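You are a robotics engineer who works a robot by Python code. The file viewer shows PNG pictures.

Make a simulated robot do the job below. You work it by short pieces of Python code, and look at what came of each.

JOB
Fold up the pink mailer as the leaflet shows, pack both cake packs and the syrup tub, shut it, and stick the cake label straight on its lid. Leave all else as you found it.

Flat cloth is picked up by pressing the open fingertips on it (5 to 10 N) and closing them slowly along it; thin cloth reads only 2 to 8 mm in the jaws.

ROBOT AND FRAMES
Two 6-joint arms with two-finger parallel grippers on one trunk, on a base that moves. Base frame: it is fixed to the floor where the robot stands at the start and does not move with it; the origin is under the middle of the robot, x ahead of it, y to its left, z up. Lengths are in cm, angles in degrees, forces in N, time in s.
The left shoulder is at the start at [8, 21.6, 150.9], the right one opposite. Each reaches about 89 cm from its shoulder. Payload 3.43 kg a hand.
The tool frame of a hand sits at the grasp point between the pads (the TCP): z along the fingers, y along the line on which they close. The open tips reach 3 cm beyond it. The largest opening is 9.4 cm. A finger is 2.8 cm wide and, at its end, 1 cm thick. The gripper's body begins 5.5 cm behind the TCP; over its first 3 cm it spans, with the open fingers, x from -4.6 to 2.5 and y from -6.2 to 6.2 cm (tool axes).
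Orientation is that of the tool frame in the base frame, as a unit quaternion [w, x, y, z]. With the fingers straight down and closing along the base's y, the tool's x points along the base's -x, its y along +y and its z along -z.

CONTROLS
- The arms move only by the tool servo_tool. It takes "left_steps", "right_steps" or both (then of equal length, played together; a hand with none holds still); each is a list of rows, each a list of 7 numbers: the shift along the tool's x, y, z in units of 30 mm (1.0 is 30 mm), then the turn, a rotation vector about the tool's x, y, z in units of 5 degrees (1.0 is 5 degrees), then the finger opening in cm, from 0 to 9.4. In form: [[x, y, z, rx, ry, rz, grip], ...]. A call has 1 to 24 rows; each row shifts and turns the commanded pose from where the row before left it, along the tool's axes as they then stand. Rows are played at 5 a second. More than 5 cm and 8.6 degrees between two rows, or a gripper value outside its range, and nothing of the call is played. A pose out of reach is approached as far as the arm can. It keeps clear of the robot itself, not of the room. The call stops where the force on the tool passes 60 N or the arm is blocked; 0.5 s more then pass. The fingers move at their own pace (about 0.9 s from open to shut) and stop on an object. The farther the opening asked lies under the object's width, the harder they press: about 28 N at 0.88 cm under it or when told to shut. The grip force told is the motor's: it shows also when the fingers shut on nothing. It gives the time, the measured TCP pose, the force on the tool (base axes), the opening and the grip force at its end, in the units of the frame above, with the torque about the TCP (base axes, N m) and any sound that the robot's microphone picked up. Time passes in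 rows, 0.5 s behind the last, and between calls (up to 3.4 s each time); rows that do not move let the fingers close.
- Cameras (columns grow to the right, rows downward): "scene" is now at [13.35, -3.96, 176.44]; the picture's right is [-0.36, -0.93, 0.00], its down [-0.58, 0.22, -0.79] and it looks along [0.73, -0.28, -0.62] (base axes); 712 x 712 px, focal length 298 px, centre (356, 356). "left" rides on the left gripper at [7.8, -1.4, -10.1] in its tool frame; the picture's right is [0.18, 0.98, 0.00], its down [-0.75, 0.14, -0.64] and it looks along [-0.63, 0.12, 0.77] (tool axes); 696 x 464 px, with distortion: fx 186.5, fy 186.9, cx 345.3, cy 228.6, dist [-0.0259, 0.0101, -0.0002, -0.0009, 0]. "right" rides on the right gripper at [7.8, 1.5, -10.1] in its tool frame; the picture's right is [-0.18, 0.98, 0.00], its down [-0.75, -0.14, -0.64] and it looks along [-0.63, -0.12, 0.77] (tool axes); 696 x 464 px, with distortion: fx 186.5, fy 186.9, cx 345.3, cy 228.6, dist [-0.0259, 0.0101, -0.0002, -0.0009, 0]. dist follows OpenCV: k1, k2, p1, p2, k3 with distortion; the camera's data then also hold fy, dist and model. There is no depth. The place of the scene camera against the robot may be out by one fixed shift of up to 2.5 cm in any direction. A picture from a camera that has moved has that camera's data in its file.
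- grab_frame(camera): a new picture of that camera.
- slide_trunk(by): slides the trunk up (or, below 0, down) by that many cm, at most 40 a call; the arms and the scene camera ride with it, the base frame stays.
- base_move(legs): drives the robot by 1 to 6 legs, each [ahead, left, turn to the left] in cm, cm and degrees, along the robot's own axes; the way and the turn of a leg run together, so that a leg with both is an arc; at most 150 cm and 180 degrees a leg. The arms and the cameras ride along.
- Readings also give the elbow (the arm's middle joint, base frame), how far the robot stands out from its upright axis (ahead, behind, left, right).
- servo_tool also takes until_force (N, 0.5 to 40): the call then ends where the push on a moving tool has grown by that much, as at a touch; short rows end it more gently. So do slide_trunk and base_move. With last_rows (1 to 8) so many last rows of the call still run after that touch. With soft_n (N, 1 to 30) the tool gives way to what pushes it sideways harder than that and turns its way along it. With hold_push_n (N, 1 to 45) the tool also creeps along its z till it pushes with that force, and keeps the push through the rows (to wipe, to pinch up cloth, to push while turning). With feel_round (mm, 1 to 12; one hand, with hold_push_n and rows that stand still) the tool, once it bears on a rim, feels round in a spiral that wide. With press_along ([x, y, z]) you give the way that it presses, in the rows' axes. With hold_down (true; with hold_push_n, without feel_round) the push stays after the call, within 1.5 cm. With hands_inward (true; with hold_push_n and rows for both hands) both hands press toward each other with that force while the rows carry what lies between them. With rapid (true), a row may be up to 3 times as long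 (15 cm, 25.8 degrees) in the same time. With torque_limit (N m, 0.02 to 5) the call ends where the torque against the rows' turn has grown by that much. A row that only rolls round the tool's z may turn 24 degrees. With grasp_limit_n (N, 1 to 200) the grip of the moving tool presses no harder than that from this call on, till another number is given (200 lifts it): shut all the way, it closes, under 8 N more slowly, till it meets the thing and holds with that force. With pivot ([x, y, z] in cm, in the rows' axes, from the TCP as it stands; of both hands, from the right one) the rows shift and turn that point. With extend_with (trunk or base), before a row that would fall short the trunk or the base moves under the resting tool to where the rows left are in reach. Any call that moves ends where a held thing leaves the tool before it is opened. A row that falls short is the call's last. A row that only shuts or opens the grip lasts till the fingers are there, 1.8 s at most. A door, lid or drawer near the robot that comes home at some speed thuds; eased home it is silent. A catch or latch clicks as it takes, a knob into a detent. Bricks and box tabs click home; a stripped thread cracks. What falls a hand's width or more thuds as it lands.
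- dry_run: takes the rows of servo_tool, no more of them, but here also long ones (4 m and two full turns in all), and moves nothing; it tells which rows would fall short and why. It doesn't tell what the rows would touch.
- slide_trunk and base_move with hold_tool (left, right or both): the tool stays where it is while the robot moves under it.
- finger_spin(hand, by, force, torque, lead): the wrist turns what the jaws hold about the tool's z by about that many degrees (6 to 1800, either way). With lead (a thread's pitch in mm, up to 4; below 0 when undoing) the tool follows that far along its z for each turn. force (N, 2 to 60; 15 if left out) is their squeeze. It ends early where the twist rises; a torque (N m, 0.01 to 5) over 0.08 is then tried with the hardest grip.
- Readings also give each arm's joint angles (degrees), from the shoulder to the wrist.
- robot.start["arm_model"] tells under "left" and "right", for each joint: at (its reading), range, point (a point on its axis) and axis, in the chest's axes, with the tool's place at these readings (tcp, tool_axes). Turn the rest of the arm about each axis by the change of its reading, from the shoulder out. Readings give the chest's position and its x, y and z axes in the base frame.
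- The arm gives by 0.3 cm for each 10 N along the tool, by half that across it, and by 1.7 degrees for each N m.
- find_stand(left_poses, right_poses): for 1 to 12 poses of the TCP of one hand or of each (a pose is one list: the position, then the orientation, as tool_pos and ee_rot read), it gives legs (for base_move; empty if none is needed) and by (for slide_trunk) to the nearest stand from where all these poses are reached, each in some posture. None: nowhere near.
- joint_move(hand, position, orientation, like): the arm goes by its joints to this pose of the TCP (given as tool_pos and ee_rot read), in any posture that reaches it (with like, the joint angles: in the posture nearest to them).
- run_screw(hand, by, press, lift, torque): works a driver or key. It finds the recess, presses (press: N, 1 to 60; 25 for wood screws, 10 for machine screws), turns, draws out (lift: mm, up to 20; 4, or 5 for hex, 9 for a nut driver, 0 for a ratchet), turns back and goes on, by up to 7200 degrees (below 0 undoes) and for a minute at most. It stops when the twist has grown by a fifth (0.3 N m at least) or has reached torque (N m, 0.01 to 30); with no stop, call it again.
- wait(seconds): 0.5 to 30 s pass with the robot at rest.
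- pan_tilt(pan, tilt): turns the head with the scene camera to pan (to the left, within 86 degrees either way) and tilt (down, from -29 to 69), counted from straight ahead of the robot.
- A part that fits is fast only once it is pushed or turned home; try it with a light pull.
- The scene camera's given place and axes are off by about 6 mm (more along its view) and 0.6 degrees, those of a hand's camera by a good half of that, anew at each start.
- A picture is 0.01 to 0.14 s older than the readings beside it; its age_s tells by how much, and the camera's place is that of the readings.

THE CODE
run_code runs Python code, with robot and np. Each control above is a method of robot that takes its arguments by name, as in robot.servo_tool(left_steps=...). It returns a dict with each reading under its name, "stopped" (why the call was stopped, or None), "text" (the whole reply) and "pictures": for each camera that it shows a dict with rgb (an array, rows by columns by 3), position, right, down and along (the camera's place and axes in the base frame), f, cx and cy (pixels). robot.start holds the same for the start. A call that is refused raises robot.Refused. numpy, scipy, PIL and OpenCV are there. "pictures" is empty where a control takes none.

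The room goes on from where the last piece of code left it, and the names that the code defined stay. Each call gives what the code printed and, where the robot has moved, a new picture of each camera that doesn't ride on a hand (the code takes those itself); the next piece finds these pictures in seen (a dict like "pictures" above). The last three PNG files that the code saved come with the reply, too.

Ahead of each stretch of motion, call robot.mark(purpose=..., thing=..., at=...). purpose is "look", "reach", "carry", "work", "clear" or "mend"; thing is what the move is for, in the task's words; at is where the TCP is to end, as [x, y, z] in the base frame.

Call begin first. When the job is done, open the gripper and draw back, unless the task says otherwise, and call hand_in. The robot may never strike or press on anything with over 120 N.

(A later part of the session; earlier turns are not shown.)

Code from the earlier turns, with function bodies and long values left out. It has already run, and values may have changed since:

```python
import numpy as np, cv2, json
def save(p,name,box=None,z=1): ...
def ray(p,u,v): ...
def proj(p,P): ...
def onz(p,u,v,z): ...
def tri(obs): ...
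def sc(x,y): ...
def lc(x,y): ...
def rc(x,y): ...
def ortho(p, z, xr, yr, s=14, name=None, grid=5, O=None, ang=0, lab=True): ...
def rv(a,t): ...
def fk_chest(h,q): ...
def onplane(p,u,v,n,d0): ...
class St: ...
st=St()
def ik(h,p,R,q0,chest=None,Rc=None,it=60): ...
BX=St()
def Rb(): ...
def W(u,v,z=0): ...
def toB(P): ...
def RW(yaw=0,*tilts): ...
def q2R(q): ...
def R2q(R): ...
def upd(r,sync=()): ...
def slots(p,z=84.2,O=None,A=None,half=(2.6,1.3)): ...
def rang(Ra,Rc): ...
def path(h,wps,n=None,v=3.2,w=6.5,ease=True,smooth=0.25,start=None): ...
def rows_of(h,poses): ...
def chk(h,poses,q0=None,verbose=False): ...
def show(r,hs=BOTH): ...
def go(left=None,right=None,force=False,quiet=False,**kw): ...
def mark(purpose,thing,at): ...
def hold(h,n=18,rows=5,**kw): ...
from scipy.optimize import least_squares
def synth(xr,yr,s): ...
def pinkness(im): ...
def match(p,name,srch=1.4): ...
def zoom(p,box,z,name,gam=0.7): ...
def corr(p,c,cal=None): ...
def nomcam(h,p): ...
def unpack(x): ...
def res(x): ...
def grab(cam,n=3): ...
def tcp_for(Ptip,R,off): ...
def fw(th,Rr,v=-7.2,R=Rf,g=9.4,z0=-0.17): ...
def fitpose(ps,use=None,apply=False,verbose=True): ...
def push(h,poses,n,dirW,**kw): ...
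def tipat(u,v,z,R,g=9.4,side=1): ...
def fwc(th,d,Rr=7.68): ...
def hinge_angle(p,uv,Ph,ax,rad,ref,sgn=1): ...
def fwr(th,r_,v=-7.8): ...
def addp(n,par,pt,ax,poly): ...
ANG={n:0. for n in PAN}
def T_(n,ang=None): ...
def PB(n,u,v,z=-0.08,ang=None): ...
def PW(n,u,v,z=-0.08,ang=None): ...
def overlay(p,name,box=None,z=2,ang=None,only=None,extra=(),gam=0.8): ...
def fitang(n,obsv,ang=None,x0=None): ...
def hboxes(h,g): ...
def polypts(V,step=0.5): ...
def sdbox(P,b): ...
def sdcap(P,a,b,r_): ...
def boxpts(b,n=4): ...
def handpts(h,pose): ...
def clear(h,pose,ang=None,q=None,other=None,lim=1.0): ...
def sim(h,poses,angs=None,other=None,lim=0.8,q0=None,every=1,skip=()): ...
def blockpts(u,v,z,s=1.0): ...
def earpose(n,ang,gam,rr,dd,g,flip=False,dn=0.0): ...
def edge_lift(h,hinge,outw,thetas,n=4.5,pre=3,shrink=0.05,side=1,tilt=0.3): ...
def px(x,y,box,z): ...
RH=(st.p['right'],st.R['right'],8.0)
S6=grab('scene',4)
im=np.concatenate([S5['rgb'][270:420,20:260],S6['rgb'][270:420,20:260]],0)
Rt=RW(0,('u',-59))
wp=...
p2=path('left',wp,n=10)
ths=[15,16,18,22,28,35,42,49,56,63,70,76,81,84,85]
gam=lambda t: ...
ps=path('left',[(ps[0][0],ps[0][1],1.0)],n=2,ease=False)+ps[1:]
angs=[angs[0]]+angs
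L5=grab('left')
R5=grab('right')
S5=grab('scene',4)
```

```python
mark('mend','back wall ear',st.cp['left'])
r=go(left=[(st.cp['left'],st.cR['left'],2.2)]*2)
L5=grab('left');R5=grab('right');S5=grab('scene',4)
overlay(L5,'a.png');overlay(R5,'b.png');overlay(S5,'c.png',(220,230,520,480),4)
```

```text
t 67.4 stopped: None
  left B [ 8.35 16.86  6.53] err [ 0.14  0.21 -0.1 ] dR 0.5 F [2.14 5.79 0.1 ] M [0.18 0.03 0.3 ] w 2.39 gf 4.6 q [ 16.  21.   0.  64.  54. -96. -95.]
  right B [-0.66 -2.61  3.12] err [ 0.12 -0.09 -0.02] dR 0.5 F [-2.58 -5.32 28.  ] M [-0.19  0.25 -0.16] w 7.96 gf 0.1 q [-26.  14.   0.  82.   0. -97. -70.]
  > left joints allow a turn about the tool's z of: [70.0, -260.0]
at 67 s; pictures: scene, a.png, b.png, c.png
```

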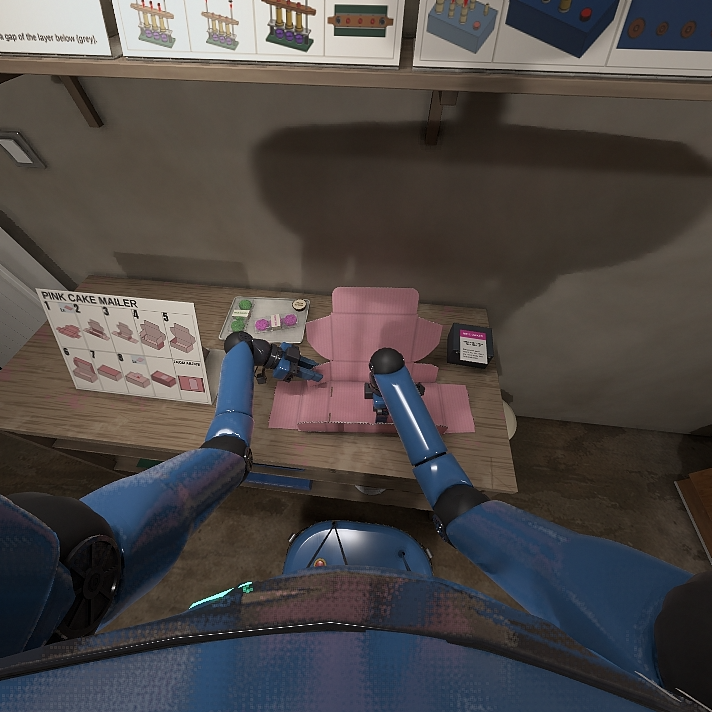

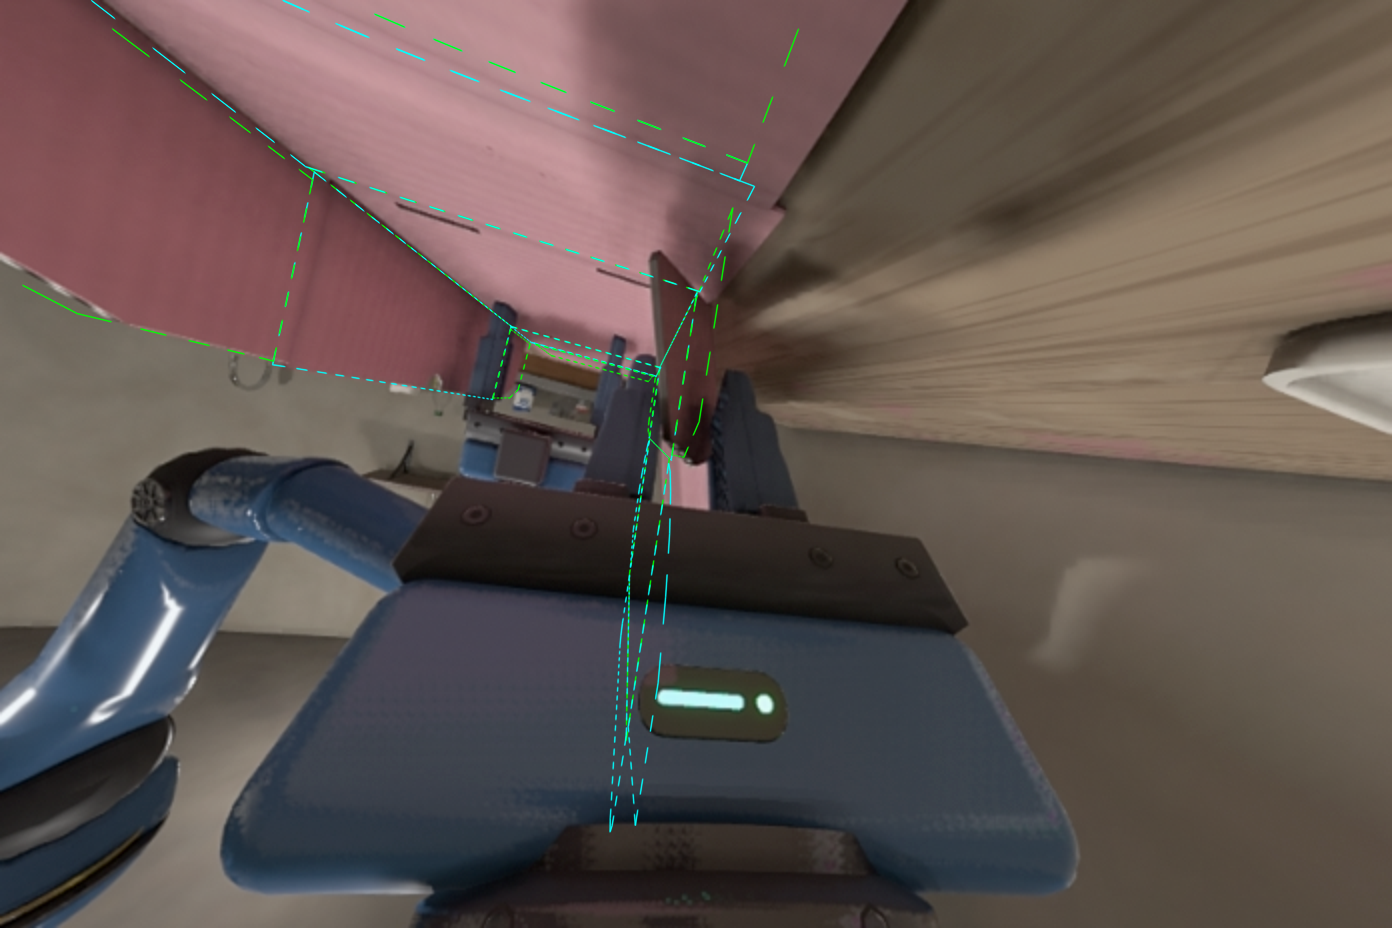

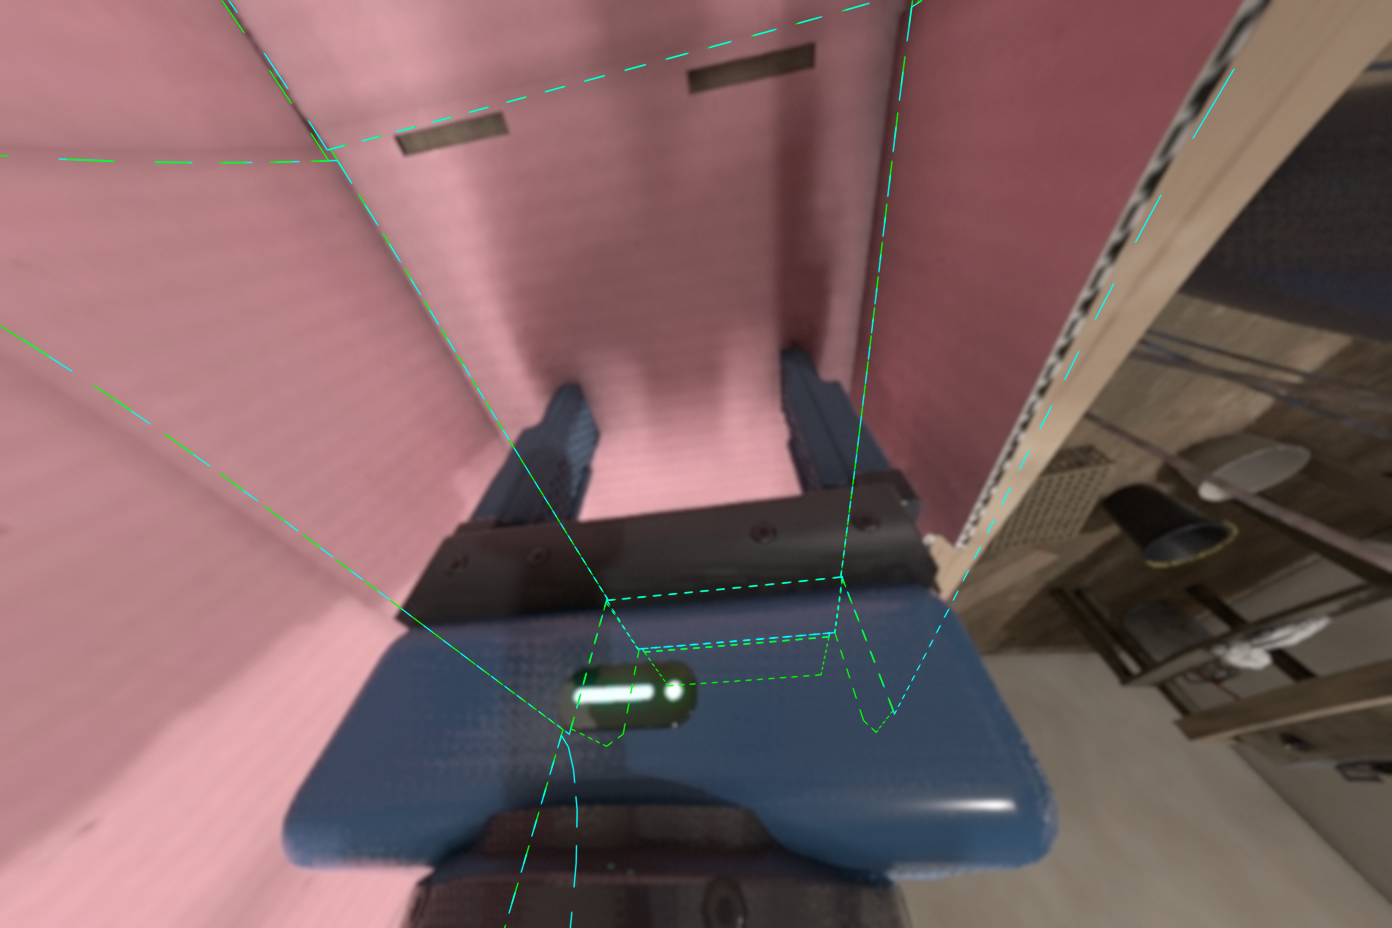

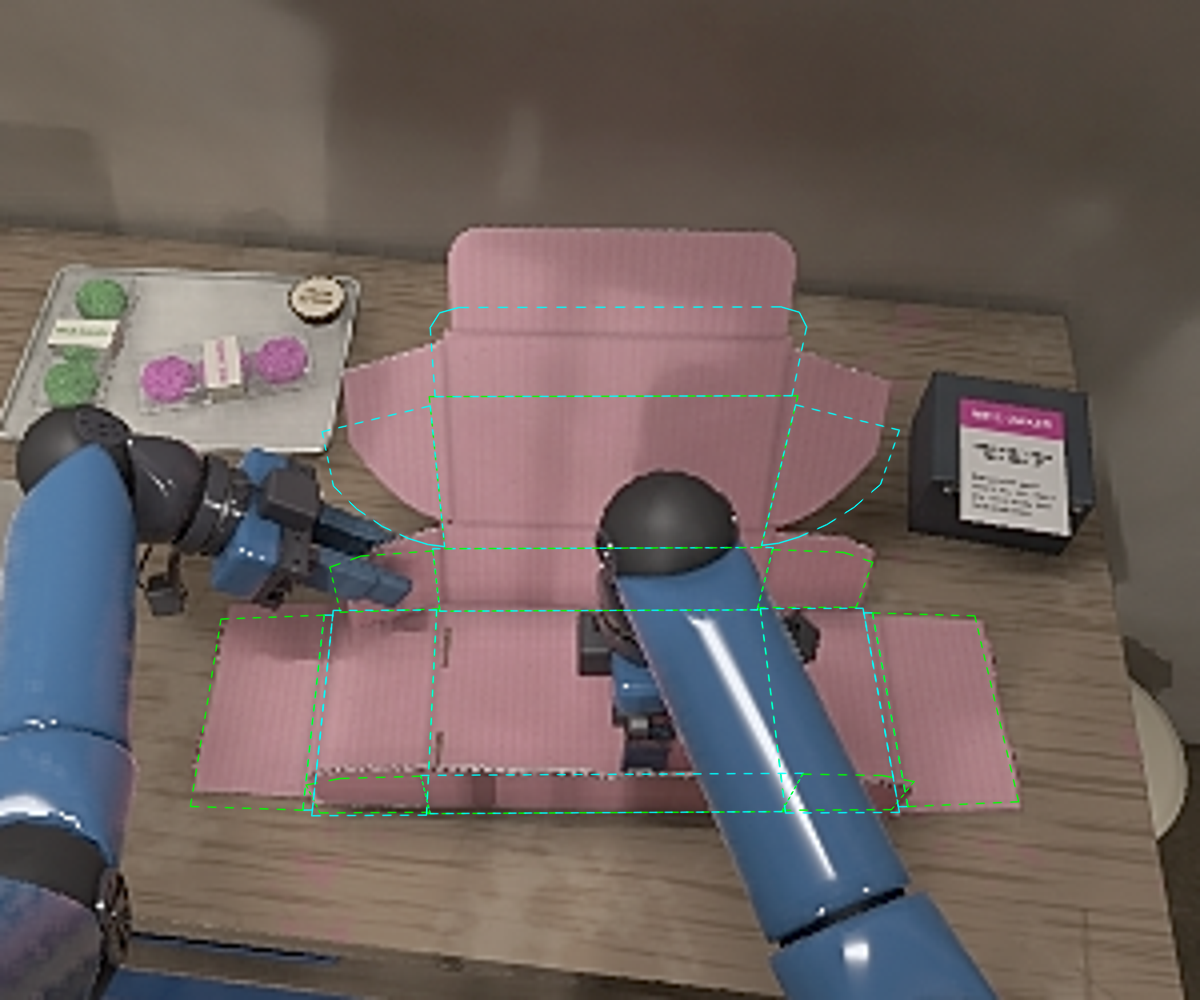

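```python
def fitall(obsv,ns=(),pose=True,apply=True,prior=None):
    """obsv: (p,(u,v) pixel, panel, flat point or flat edge)"""
    O0,A0=BX.O.copy(),BX.A; ns=list(ns); R0b=Rb()
    def f(x):
        if pose: BX.O=O0+R0b@[x[0],x[1],0]; BX.A=A0+x[2]
        a=dict(zip(ns,x[3:])); out=[]
        for p,uv,pn,g in obsv:
            oo,d=ray(p,uv[0]-.5,uv[1]-.5)
            if np.ndim(g)==1:
                P=PW(pn,*g,ang=a)-oo; e=list(P-d*(P@d)); D=np.linalg.norm(P)
            else:
                A_,B_=PW(pn,*g[0],ang=a),PW(pn,*g[1],ang=a); nn=np.cross(B_-A_,d); e=[(A_-oo)@nn/np.linalg.norm(nn)]; D=np.linalg.norm((A_+B_)/2-oo)
            out+=[v/(0.08+0.5*D/p['f']) for v in e]
        out+=list(x[:3]/[5,5,10] if pose else x[:3])+[(x[3+i]-ANG[n])/(prior or {}).get(n,60) for i,n in enumerate(ns)]
        return out
    s_=least_squares(f,[0.01,0.01,0.01]+[ANG[k]+.1 for k in ns],loss='soft_l1'); f(s_.x)
    print('pose',s_.x[:3],dict(zip(ns,s_.x[3:].round(1).tolist())),'res',np.round(s_.fun[:-3-len(ns)],1))
    if apply: ANG.update(dict(zip(ns,s_.x[3:])))
    else: BX.O,BX.A=O0,A0
    return s_.x
def Pk(p,box=(0,0),z=2):
    return lambda x,y,pn,g:(p,(box[0]+x/z,box[1]+y/z),pn,g)
SL={'RB':(4.16,-11.64,0),'RF':(-4.16,-11.64,0),'LB':(4.16,11.64,0),'LF':(-4.16,11.64,0)}
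s_=Pk(S5,(220,230),4);r_=Pk(R5);l_=Pk(L5)
ob_=[s_(196,792,'IL',(-7.25,28.4)),s_(1021,806,'IR',(-7.25,-28.4)),s_(985,620,'IR',(7.25,-28.4)),r_(452,134,'base',SL['RB']),r_(751,68,'base',SL['RF']),l_(437,217,'base',SL['LF']),
s_(447,522,'lid',(15.8,11.15)),s_(778,527,'lid',(15.8,-11.15)),s_(620,337,'lid',((31,-11),(31,11))),s_(620,229,'T',((38.1,-11),(38.1,11))),s_(345,371,'wL',(27.9,18.05)),s_(891,383,'wR',(27.9,-18.05)),r_(1140,185,'F',((-15.6,-12),(-15.6,12))),l_(657,254,'eBL',(8.4,19.4))]
fitall(ob_,['B','lid','T','F','eBL'])
overlay(S5,'c.png',(220,230,520,480),4)
print(BX.O,BX.A,toB(st.p['left']+st.R['left']@[0,0,3]))
```

```text
pose [ 0.36 -0.25 -1.49] {'B': 71.3, 'lid': -0.7, 'T': -2.9, 'F': 89.4, 'eBL': 25.0} res [ 0.4  0.7  0.3 -0.1  0.2 -0.1  0.3  1.1 -0.4 -0.2 -0.7  0.  -0.9 -0.7
  0.2  0.6 -0.4  0.1  0.3 -2.   0.1  1.   4.2 -0.6 -0.5  0.  -0.4  1.
 -0.2  0.1 -0.2  0.2  0.  -0.3  0.3 -0.7]
[ 54.07 -14.82  85.2 ] -6.068902364314418 [ 7.59 14.86  4.81]
at 67 s; pictures: c.png
```

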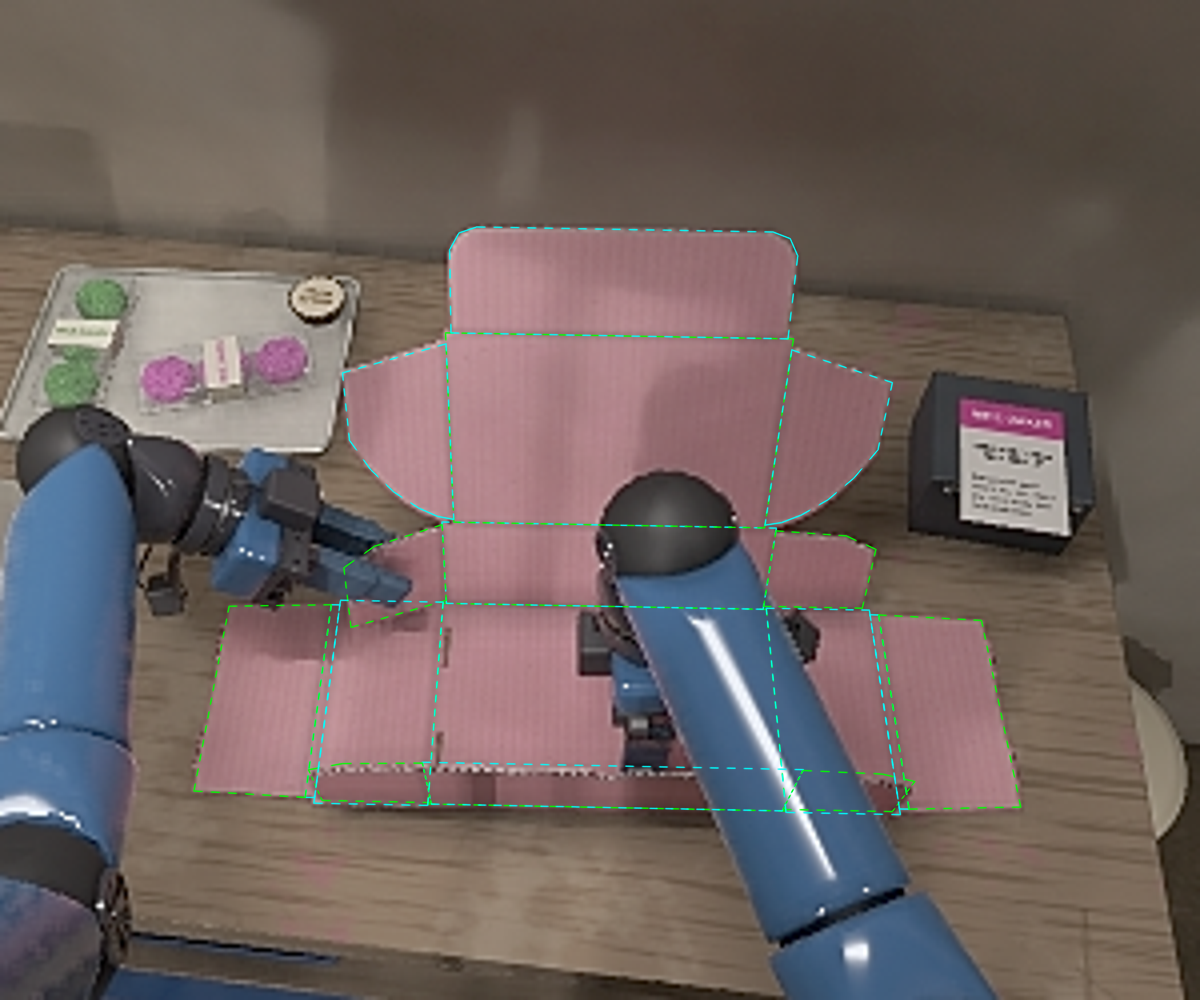

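```python
a={'B':82,'eBL':3}
tp=earpose('eBL',a,35,4.9,2.7,0.0)
print(toB(tp[0]),toB(st.p['left']),rang(tp[1],st.R['left']))
ps=path('left',[(tp[0],tp[1],1.2)],n=2,ease=False)+[(tp[0],tp[1],0.0)]*3
mark('work','back wall ear: pinch it',tp[0])
r=go(left=ps)
L5=grab('left');S5=grab('scene',4);ANG.update(a)
overlay(L5,'a.png');overlay(S5,'c.png',(220,230,520,480),4)
```

```text
[ 8.5  17.15  6.51] [ 7.54 17.31  6.53] 3.4078865117490436
t 69.0 stopped: None
  left B [ 8.63 17.31  6.46] err [ 0.13  0.16 -0.05] dR 0.6 F [ 1.55  7.2  -0.9 ] M [-0.09  0.07  0.23] w 0.66 gf 28.1 q [ 16.  25.   0.  56.  53. -96. -95.]
  right B [-0.9  -2.41  3.12] err [ 0.17 -0.11 -0.02] dR 0.7 F [-0.67 -6.91 27.2 ] M [-0.19  0.22 -0.37] w 7.98 gf 0.1 q [-26.  14.   0.  82.   0. -97. -69.]
  > left joints allow a turn about the tool's z of: [70.0, -260.0]
at 69 s; pictures: scene, a.png, c.png
```

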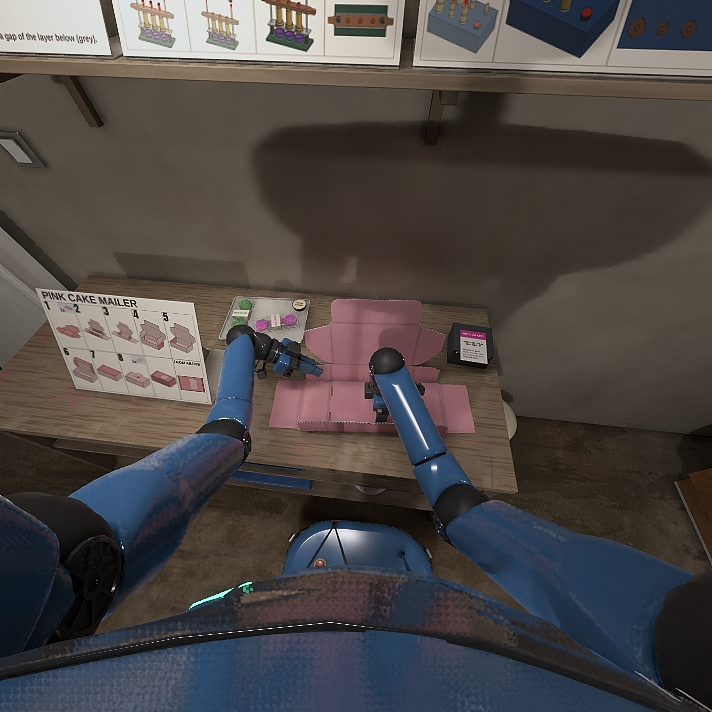

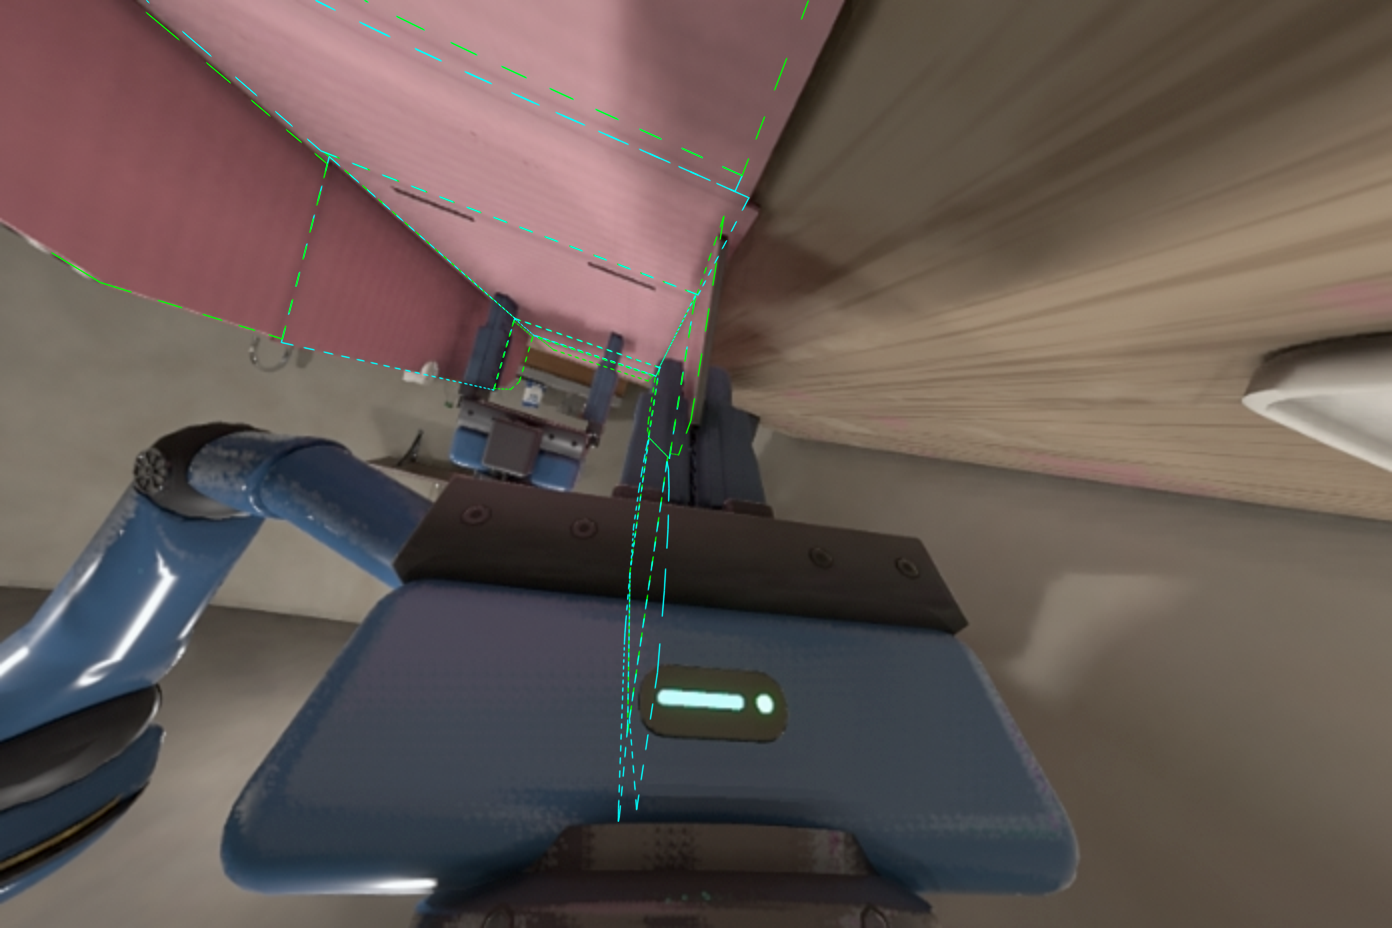

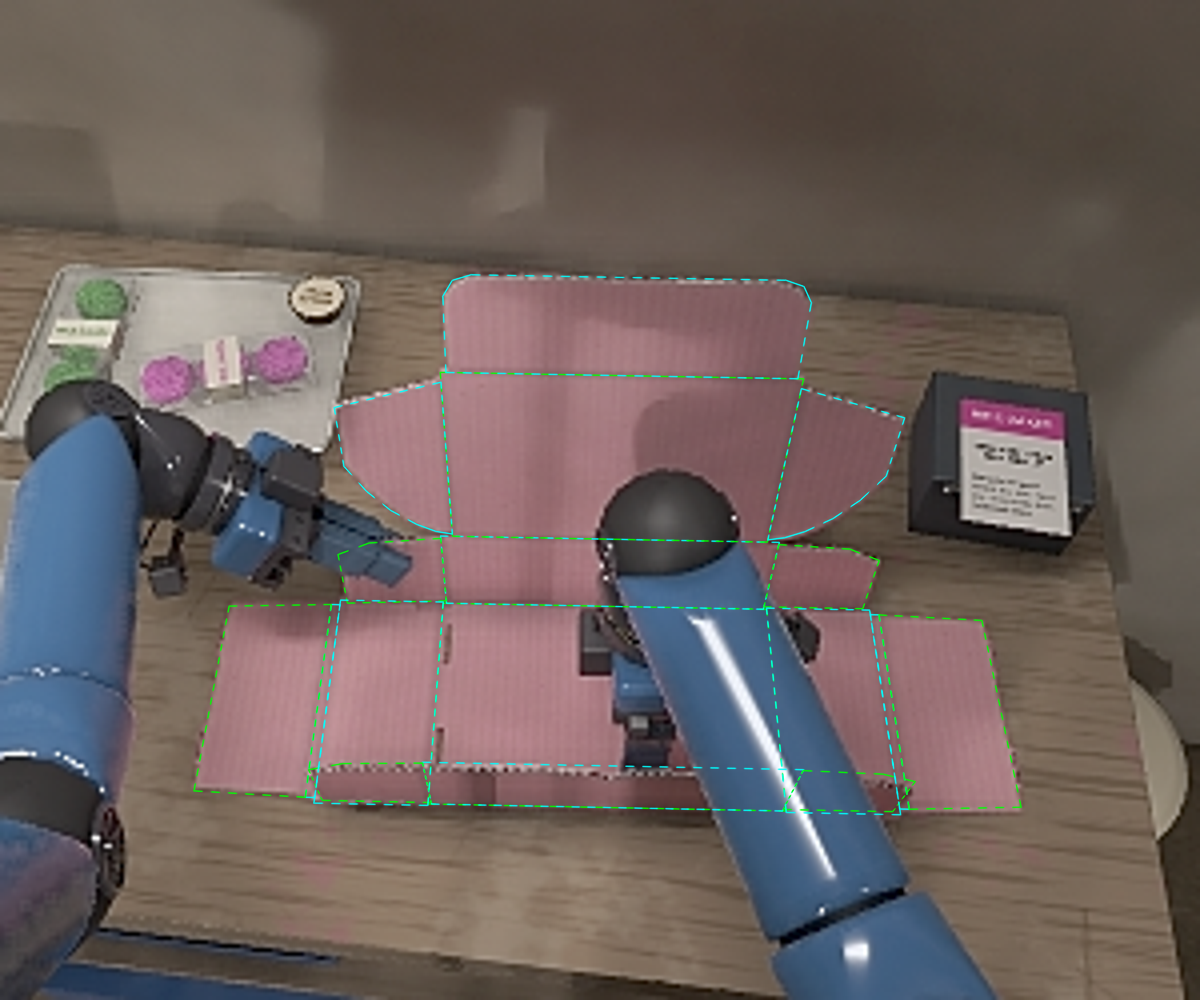

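```python
L5=grab('left',8);zoom(L5,(300,100,400,270),7,'a.png',0.55)
def uncomp(h):
    """commanded pose under load, from the measured pose and force"""
    f=st.f[h]; st.cp[h]=st.p[h]-np.array([f[0]*0.02,f[1]*0.02,f[2]*0.048]); st.cR[h]=st.R[h].copy()
uncomp('right')
pR=path('right',[(W(-0.9,-2.6,6.5),RW(90),8.0),(W(-0.8,-9,8),RW(90),8.5),(W(-0.3,-22,7),RW(90),9.4),(W(-0.2,-24.6,3.3),RW(90),9.4)],n=14)
sim('right',pR,every=2)
# rigid grip on the ear
def ear_T(n,a):
    R,t=T_(n,a); return Rb()@R,Rb()@t+BX.O
Re,te=ear_T('eBL',a); Gp,GR=Re.T@(st.cp['left']-te),Re.T@st.cR['left']
def held(n,a,Gp,GR,g=0.0,dz=0):
    Re,te=ear_T(n,a); return (Re@Gp+te+[0,0,dz],Re@GR,g)
ths=[84,89,95,102,109,116,122,127,131,133,133.5]
angs=[{'B':t,'eBL':np.interp(t,[82,100,134],[3,0,-7]),'lid':np.interp(t,[90,134],[0,6])} for t in ths]
ps=[held('eBL',x,Gp,GR,0,0.08) for x in angs]
sim('left',ps,angs,every=2,skip=('tip+/eBL','tip-/eBL','fin+/eBL','fin-/eBL'));sim('right',[pR[-1]],angs[-1]);sim('right',[pR[-1]],angs[5])
```

```text
0 [-0.9 -2.3  2.4] q [-26  14  81   0 -95 -69] dq1  {'tip+/base': -0.26, 'tip-/base': -0.33, 'tip+/table': -0.39, 'tip-/table': -0.39}
2 [-0.9 -3.2  6.1] q [ -25   14   88    0 -102  -69] dq3  {}
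4 [-0.8 -7.4  7.6] q [ -19   13   93    0 -105  -75] dq2  {}
6 [ -0.7 -12.1   7.8] q [ -13   11   95    0 -106  -81] dq3  {}
8 [ -0.5 -16.9   7.4] q [  -7   11   95    0 -106  -87] dq3  {}
10 [ -0.3 -21.5   6.6] q [   0   11   93    0 -104  -94] dq2  {}
12 [ -0.2 -24.3   3.8] q [  3  11  88   0 -99 -97] dq2  {'tip+/IR': 0.79, 'tip-/IR': 0.79}
13 [ -0.2 -24.6   3.3] q [  4  11  87   0 -98 -98] dq0  {'tip+/IR': 0.3, 'tip-/IR': 0.3, 'tip+/table': 0.5, 'tip-/table': 0.5}
0 [ 8.3 17.2  6.6] q [ 15  24  59  53 -96 -96] dq2  {}
2 [ 7.2 17.2  6.6] q [  16   18   67   55  -94 -104] dq4  {}
4 [ 5.9 17.2  6.3] q [  17   12   74   56  -90 -117] dq6  {}
6 [ 4.7 17.1  5.8] q [  18    8   78   59  -85 -130] dq6  {}
8 [ 3.9 17.1  5.4] q [  19    5   80   61  -82 -140] dq4  {}
10 [ 3.7 17.1  5.2] q [  19    4   80   61  -81 -143] dq0  {}
0 [ -0.2 -24.6   3.3] q [  4  11  87   0 -98 -98] dq29  {'tip+/IR': 0.3, 'tip-/IR': 0.3, 'tip+/table': 0.5, 'tip-/table': 0.5}
0 [ -0.2 -24.6   3.3] q [  4  11  87   0 -98 -98] dq29  {'tip+/IR': 0.3, 'tip-/IR': 0.3, 'tip+/table': 0.5, 'tip-/table': 0.5}
at 69 s; pictures: a.png
```

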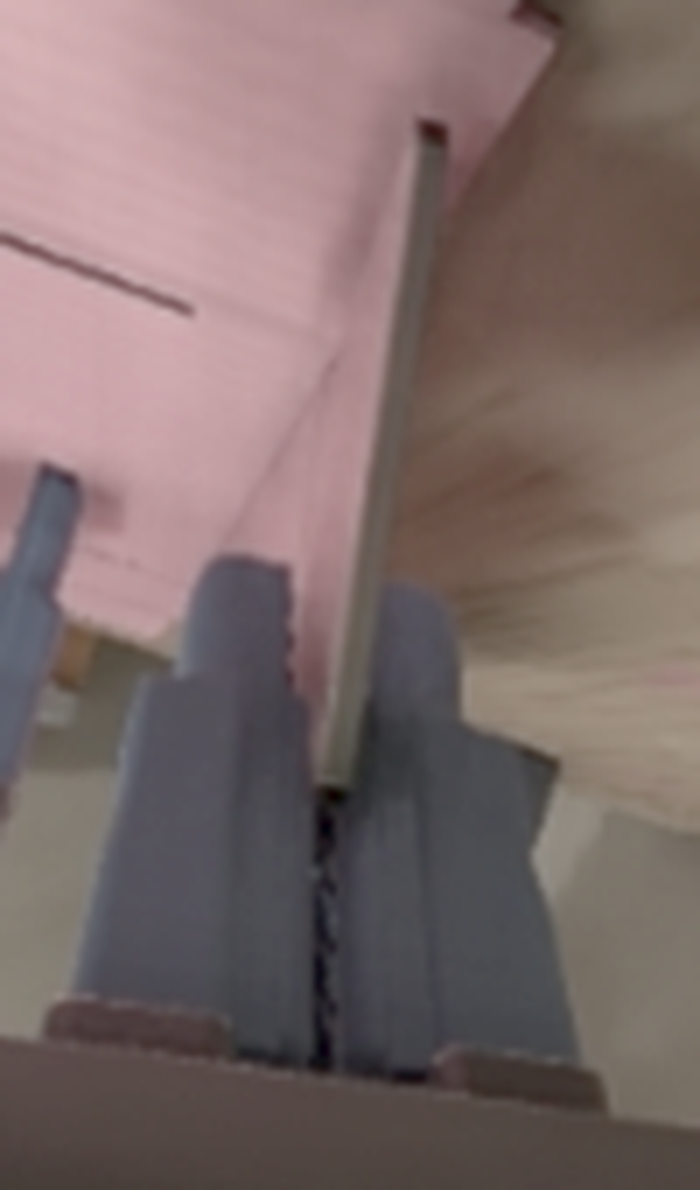

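```python
pR=path('right',[(W(-0.9,-2.5,6.5),RW(90),8.0),(W(-0.8,-9,8),RW(90),8.5),(W(-0.3,-22,7),RW(90),9.4),(W(-0.2,-24.6,3.2),RW(90),9.4)],n=14,smooth=0.15)
mark('reach','pink mailer: right side flap, to steady it',pR[-1][0])
r=go(right=pR)
r=hold('right',8,3)
mark('work','pink mailer: crease the back wall past upright',ps[-1][0])
r=go(left=ps)
L5=grab('left');S5=grab('scene',4);R5=grab('right');ANG.update(angs[-1])
overlay(L5,'a.png');overlay(S5,'c.png',(220,250,520,500),4)
```

```text
t 72.3 stopped: None
  left B [ 8.8  17.02  6.41] err [ 0.3  -0.13 -0.1 ] dR 0.5 F [-0.19  0.88  0.2 ] M [0.14 0.14 0.  ] w 0.66 gf 27.2 q [ 15.  25.   0.  56.  53. -97. -95.]
  right B [ -0.13 -24.6    3.04] err [ 0.07 -0.   -0.16] dR 0.7 F [-0.08 -0.21  0.3 ] M [ 0.   -0.01 -0.02] w 9.21 gf 0.0 q [  4.  11.   0.  87.  -0. -98. -98.]
  > right joints allow a turn about the tool's z of: [270.0, -70.0]
t 73.1 stopped: None
  left B [ 8.75 17.03  6.38] err [ 0.25 -0.12 -0.13] dR 0.5 F [-0.5  -0.05 -0.2 ] M [ 0.16  0.1  -0.02] w 0.66 gf 28.1 q [ 15.  25.   0.  56.  53. -97. -95.]
  right B [ -0.14 -24.6    3.17] err [0. 0. 0.] dR 0.0 F [-0.13  0.29  7.9 ] M [ 0.05 -0.06  0.03] w 9.15 gf 0.1 q [  4.  11.   0.  87.  -0. -98. -98.]
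  > right joints allow a turn about the tool's z of: [270.0, -70.0]
t 75.8 stopped: None
  left B [ 3.84 17.24  5.3 ] err [0.1  0.12 0.07] dR 0.6 F [1.65 4.3  0.4 ] M [-0.25  0.17 -0.07] w 0.67 gf 28.5 q [  19.    4.    0.   80.   62.  -82. -143.]
  right B [ -0.15 -24.61   3.17] err [-0.01 -0.01  0.  ] dR 0.2 F [ 0.88 -2.62  8.2 ] M [-0.    0.02  0.16] w 9.15 gf 0.0 q [  4.  11.   0.  87.  -0. -98. -98.]
  > left joints allow a turn about the tool's z of: [30.0, -310.0]
at 76 s; pictures: scene, a.png, c.png
```

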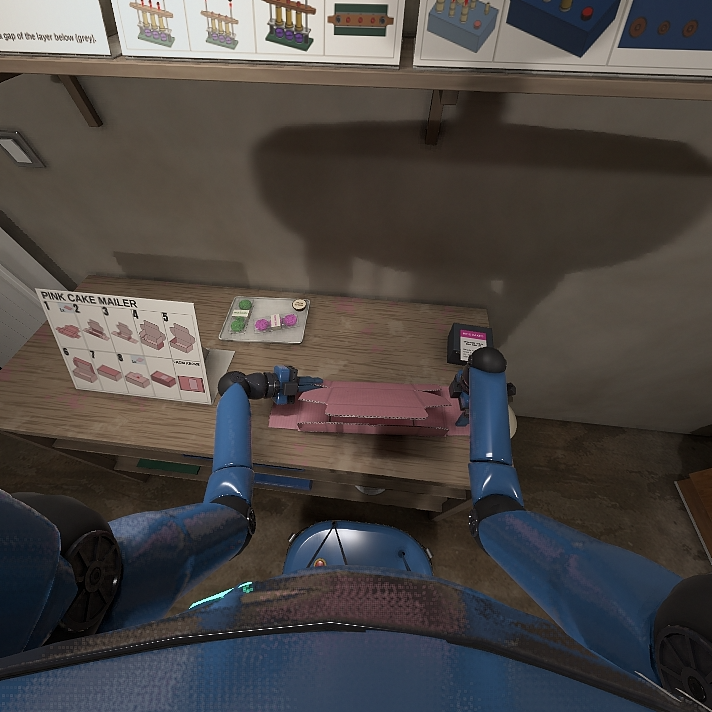

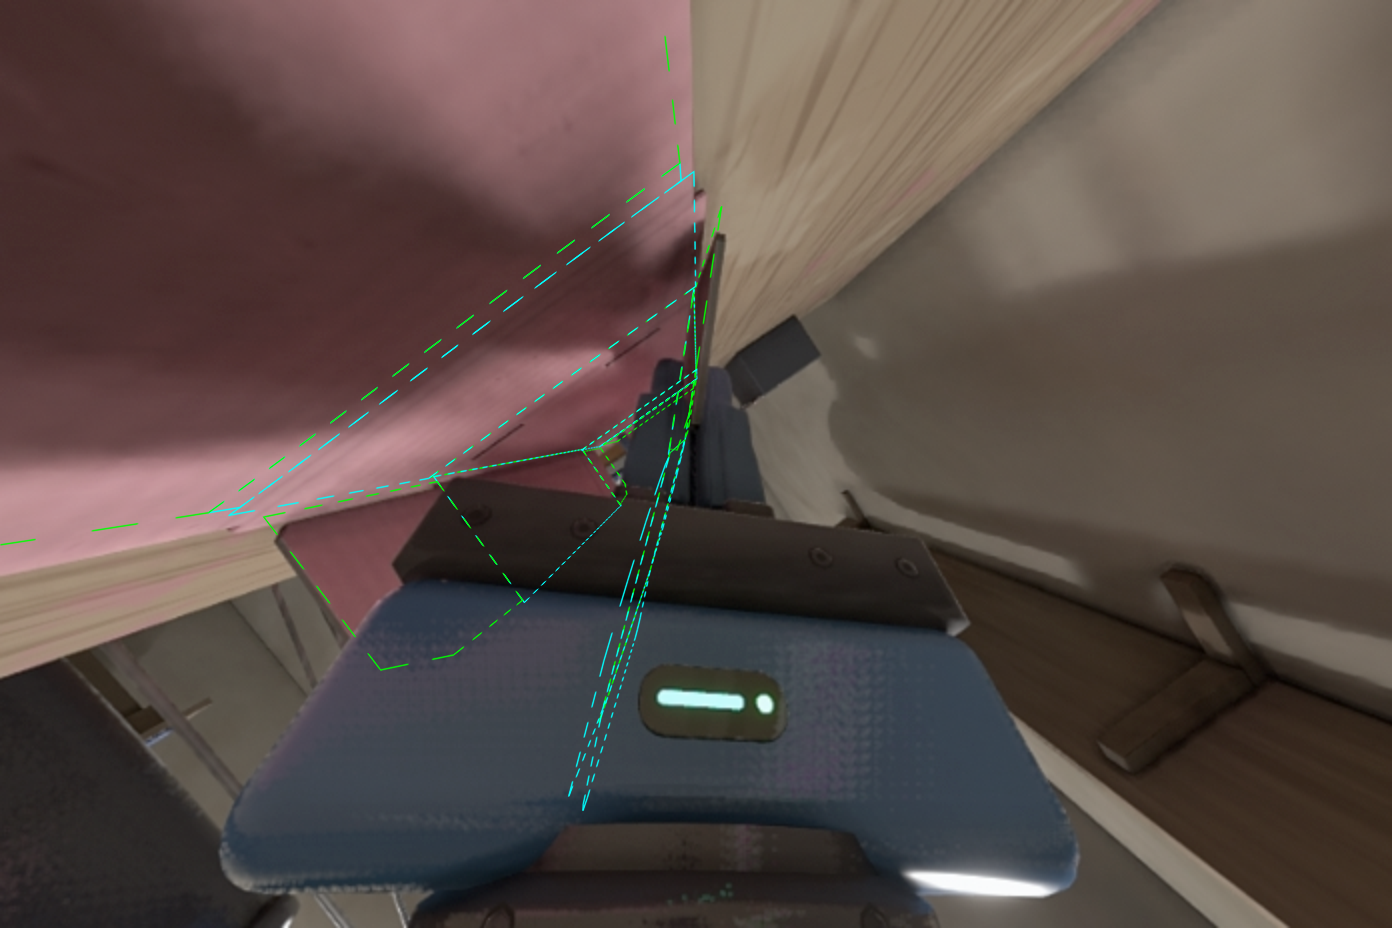

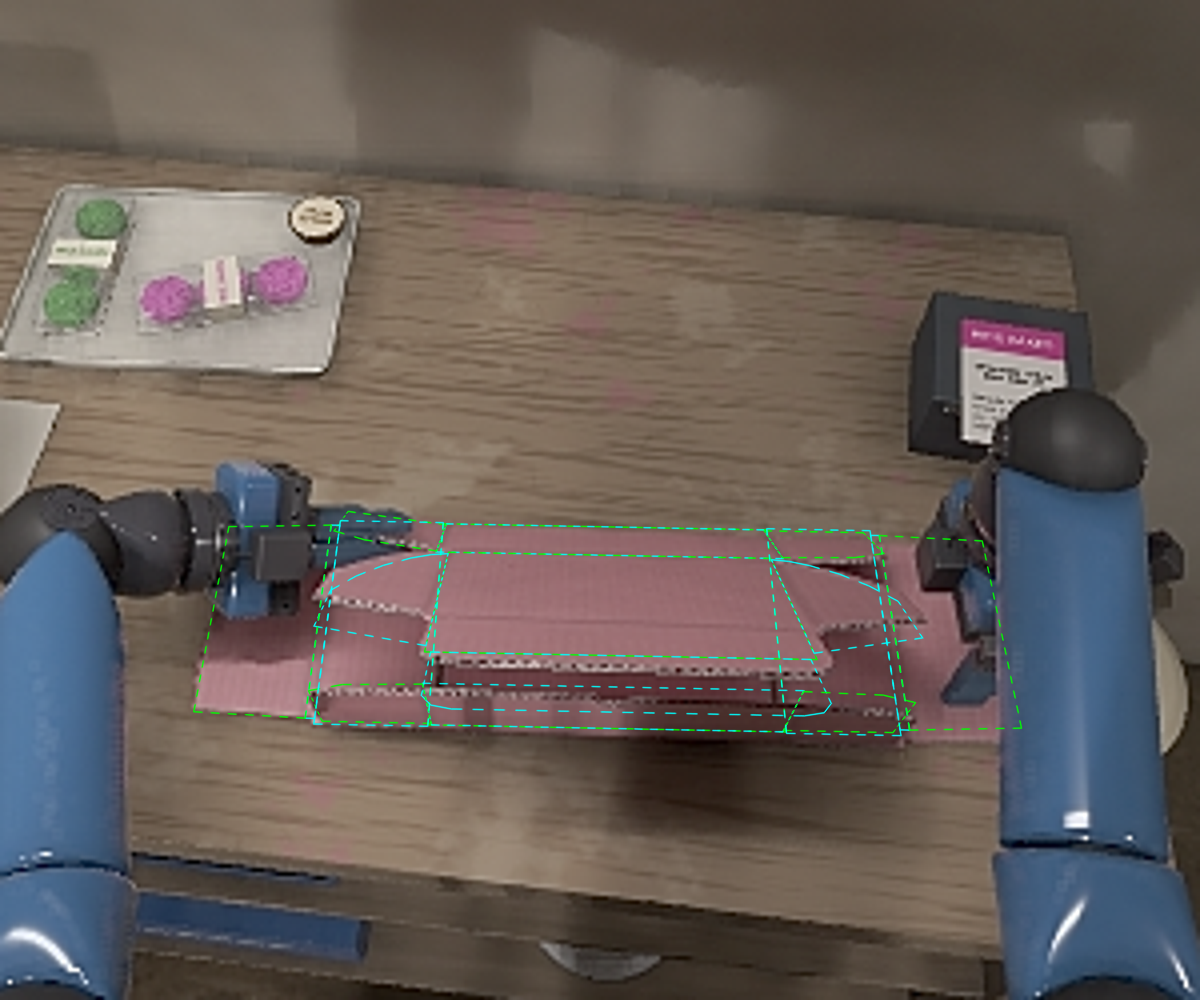

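```python
s_=Pk(S5,(220,250),4)
ob_=[s_(196,711,'IL',(-7.25,28.4)),s_(229,527,'IL',(7.25,28.4)),s_(904,746,'OR',(-7.95,-20.05)),s_(620,665,'T',((38.1,-11),(38.1,11))),s_(620,622,'lid',((31,-11),(31,11))),s_(316,597,'wL',(27.9,18.05)),s_(916,622,'wR',(27.9,-18.05)),s_(560,695,'F',((-15.6,-12),(-15.6,12))),s_(830,563,'eBR',((15.45,-12),(15.1,-17)))]
ANG.update(lid=0,T=0,B=132)
fitall(ob_,['B','lid','T'],prior={'lid':1.5,'T':1.5})
overlay(S5,'c.png',(220,250,520,500),4);overlay(R5,'b.png')
```

```text
pose [-0.5  -0.13 -0.92] {'B': 131.6, 'lid': -0.1, 'T': -0.1} res [-0.2  0.7  0.1  0.1 -0.8 -0.1 -0.2  0.5 -0.2  0.1  0.5 -0.1  0.8  0.1
  0.3 -3.1  1.3 -0.8 -0.1]
at 76 s; pictures: c.png, b.png
```

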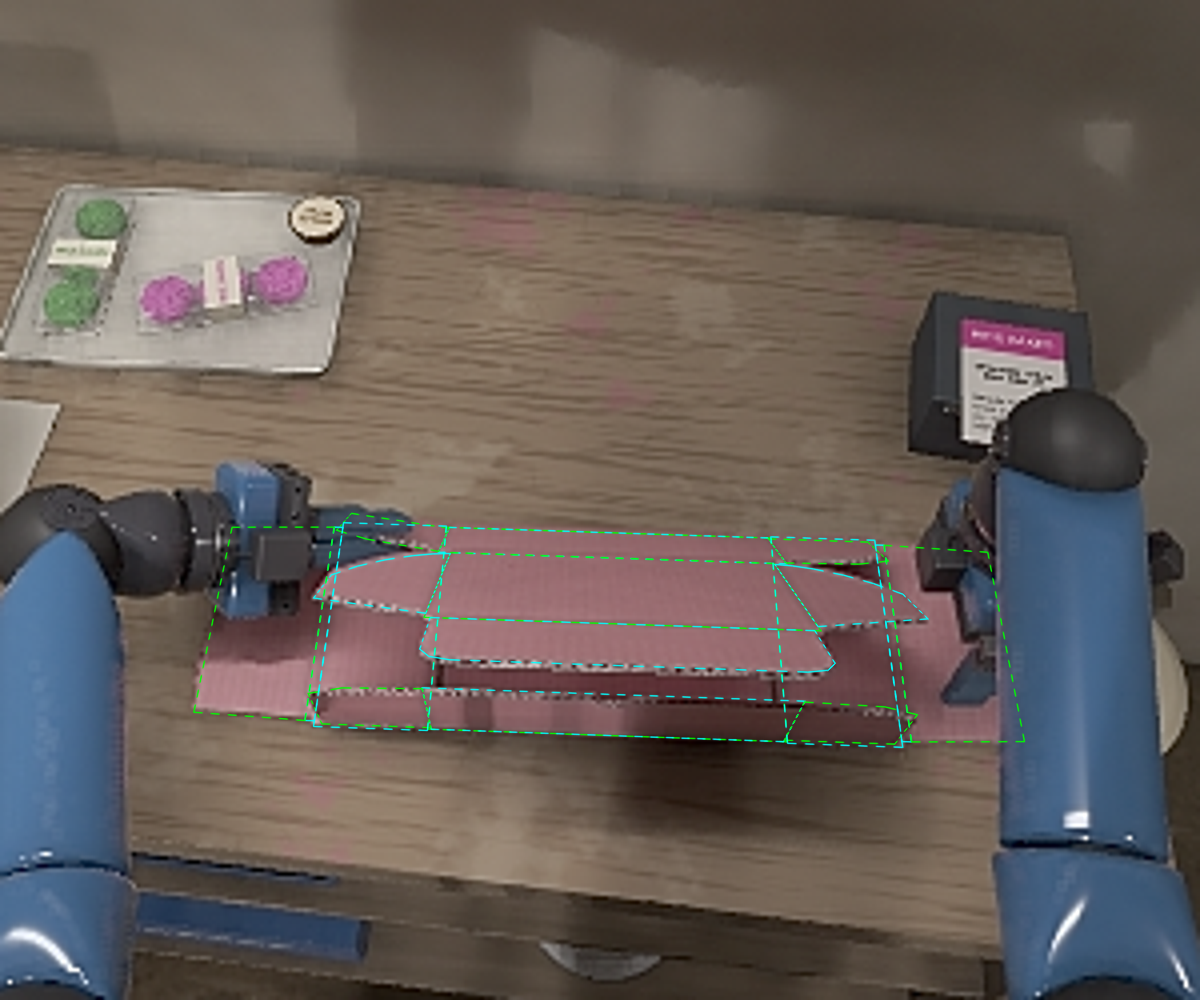

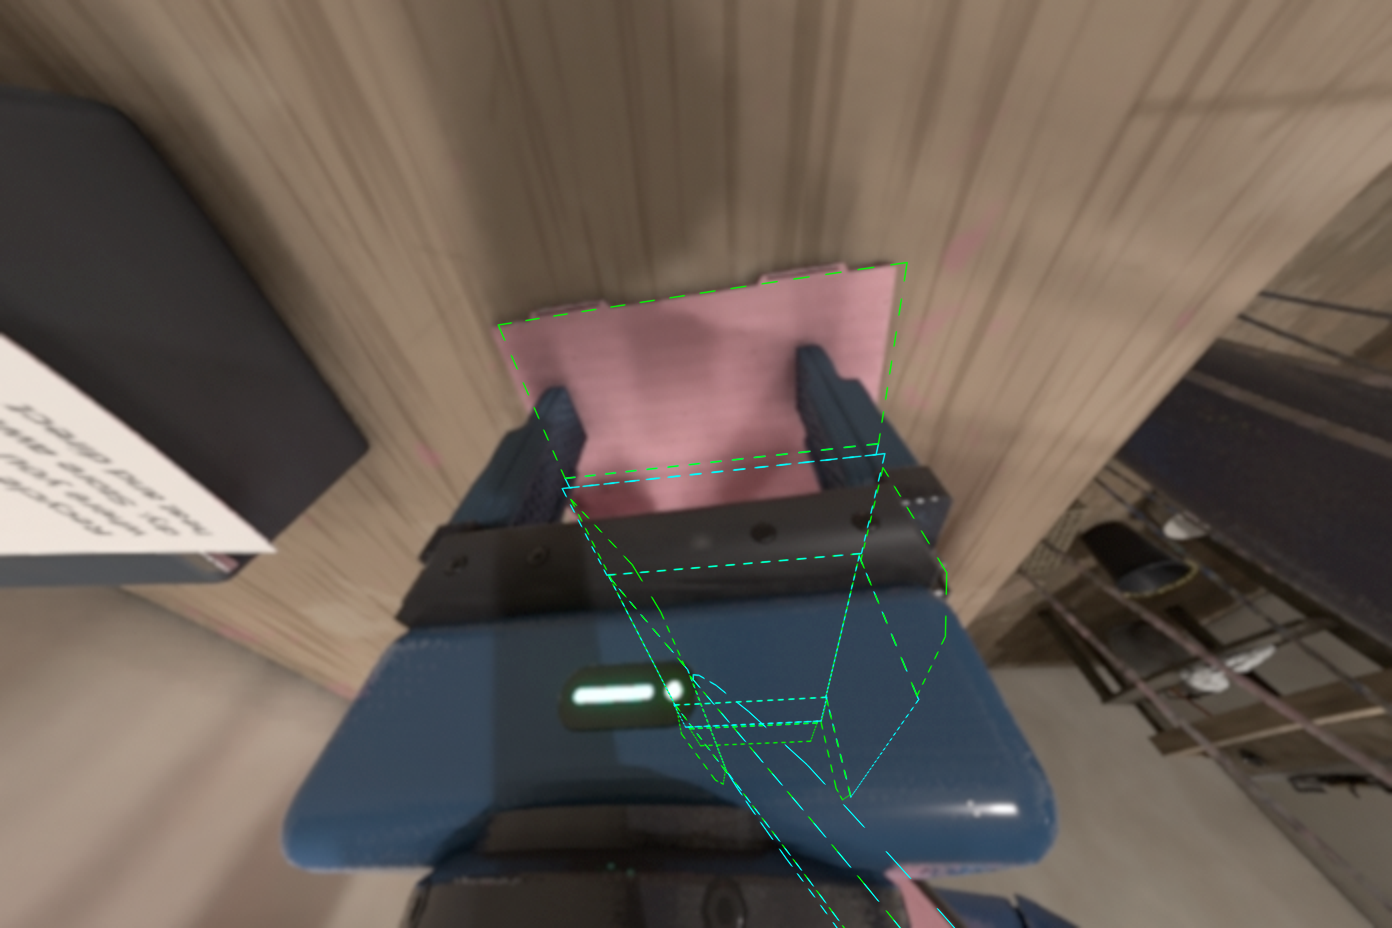

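```python
back=ps[-3::-1][:-1]
back=back+[(back[-1][0],back[-1][1],3.0)]
mark('work','pink mailer: let the back wall come upright',back[-1][0])
r=go(left=back)
L5=grab('left');S5=grab('scene',4);R5=grab('right');ANG.update(B=88,eBL=8)
overlay(L5,'a.png');overlay(S5,'c.png',(220,250,520,500),4)
```

```text
t 78.1 stopped: None
  left B [ 8.35 17.43  6.57] err [ 0.33  0.02 -0.05] dR 0.1 F [ 1.15 -0.36  0.1 ] M [ 0.01  0.   -0.01] w 2.93 gf 0.0 q [  16.   21.    0.   63.   54.  -95. -100.]
  right B [  0.74 -24.48   3.17] err [-0.01 -0.01  0.  ] dR 0.3 F [-0.25 -1.24  6.3 ] M [ 0.02 -0.01 -0.08] w 9.16 gf 0.1 q [  4.  11.   0.  87.  -0. -98. -98.]
  > left joints allow a turn about the tool's z of: [70.0, -270.0]
at 78 s; pictures: scene, a.png, c.png
```

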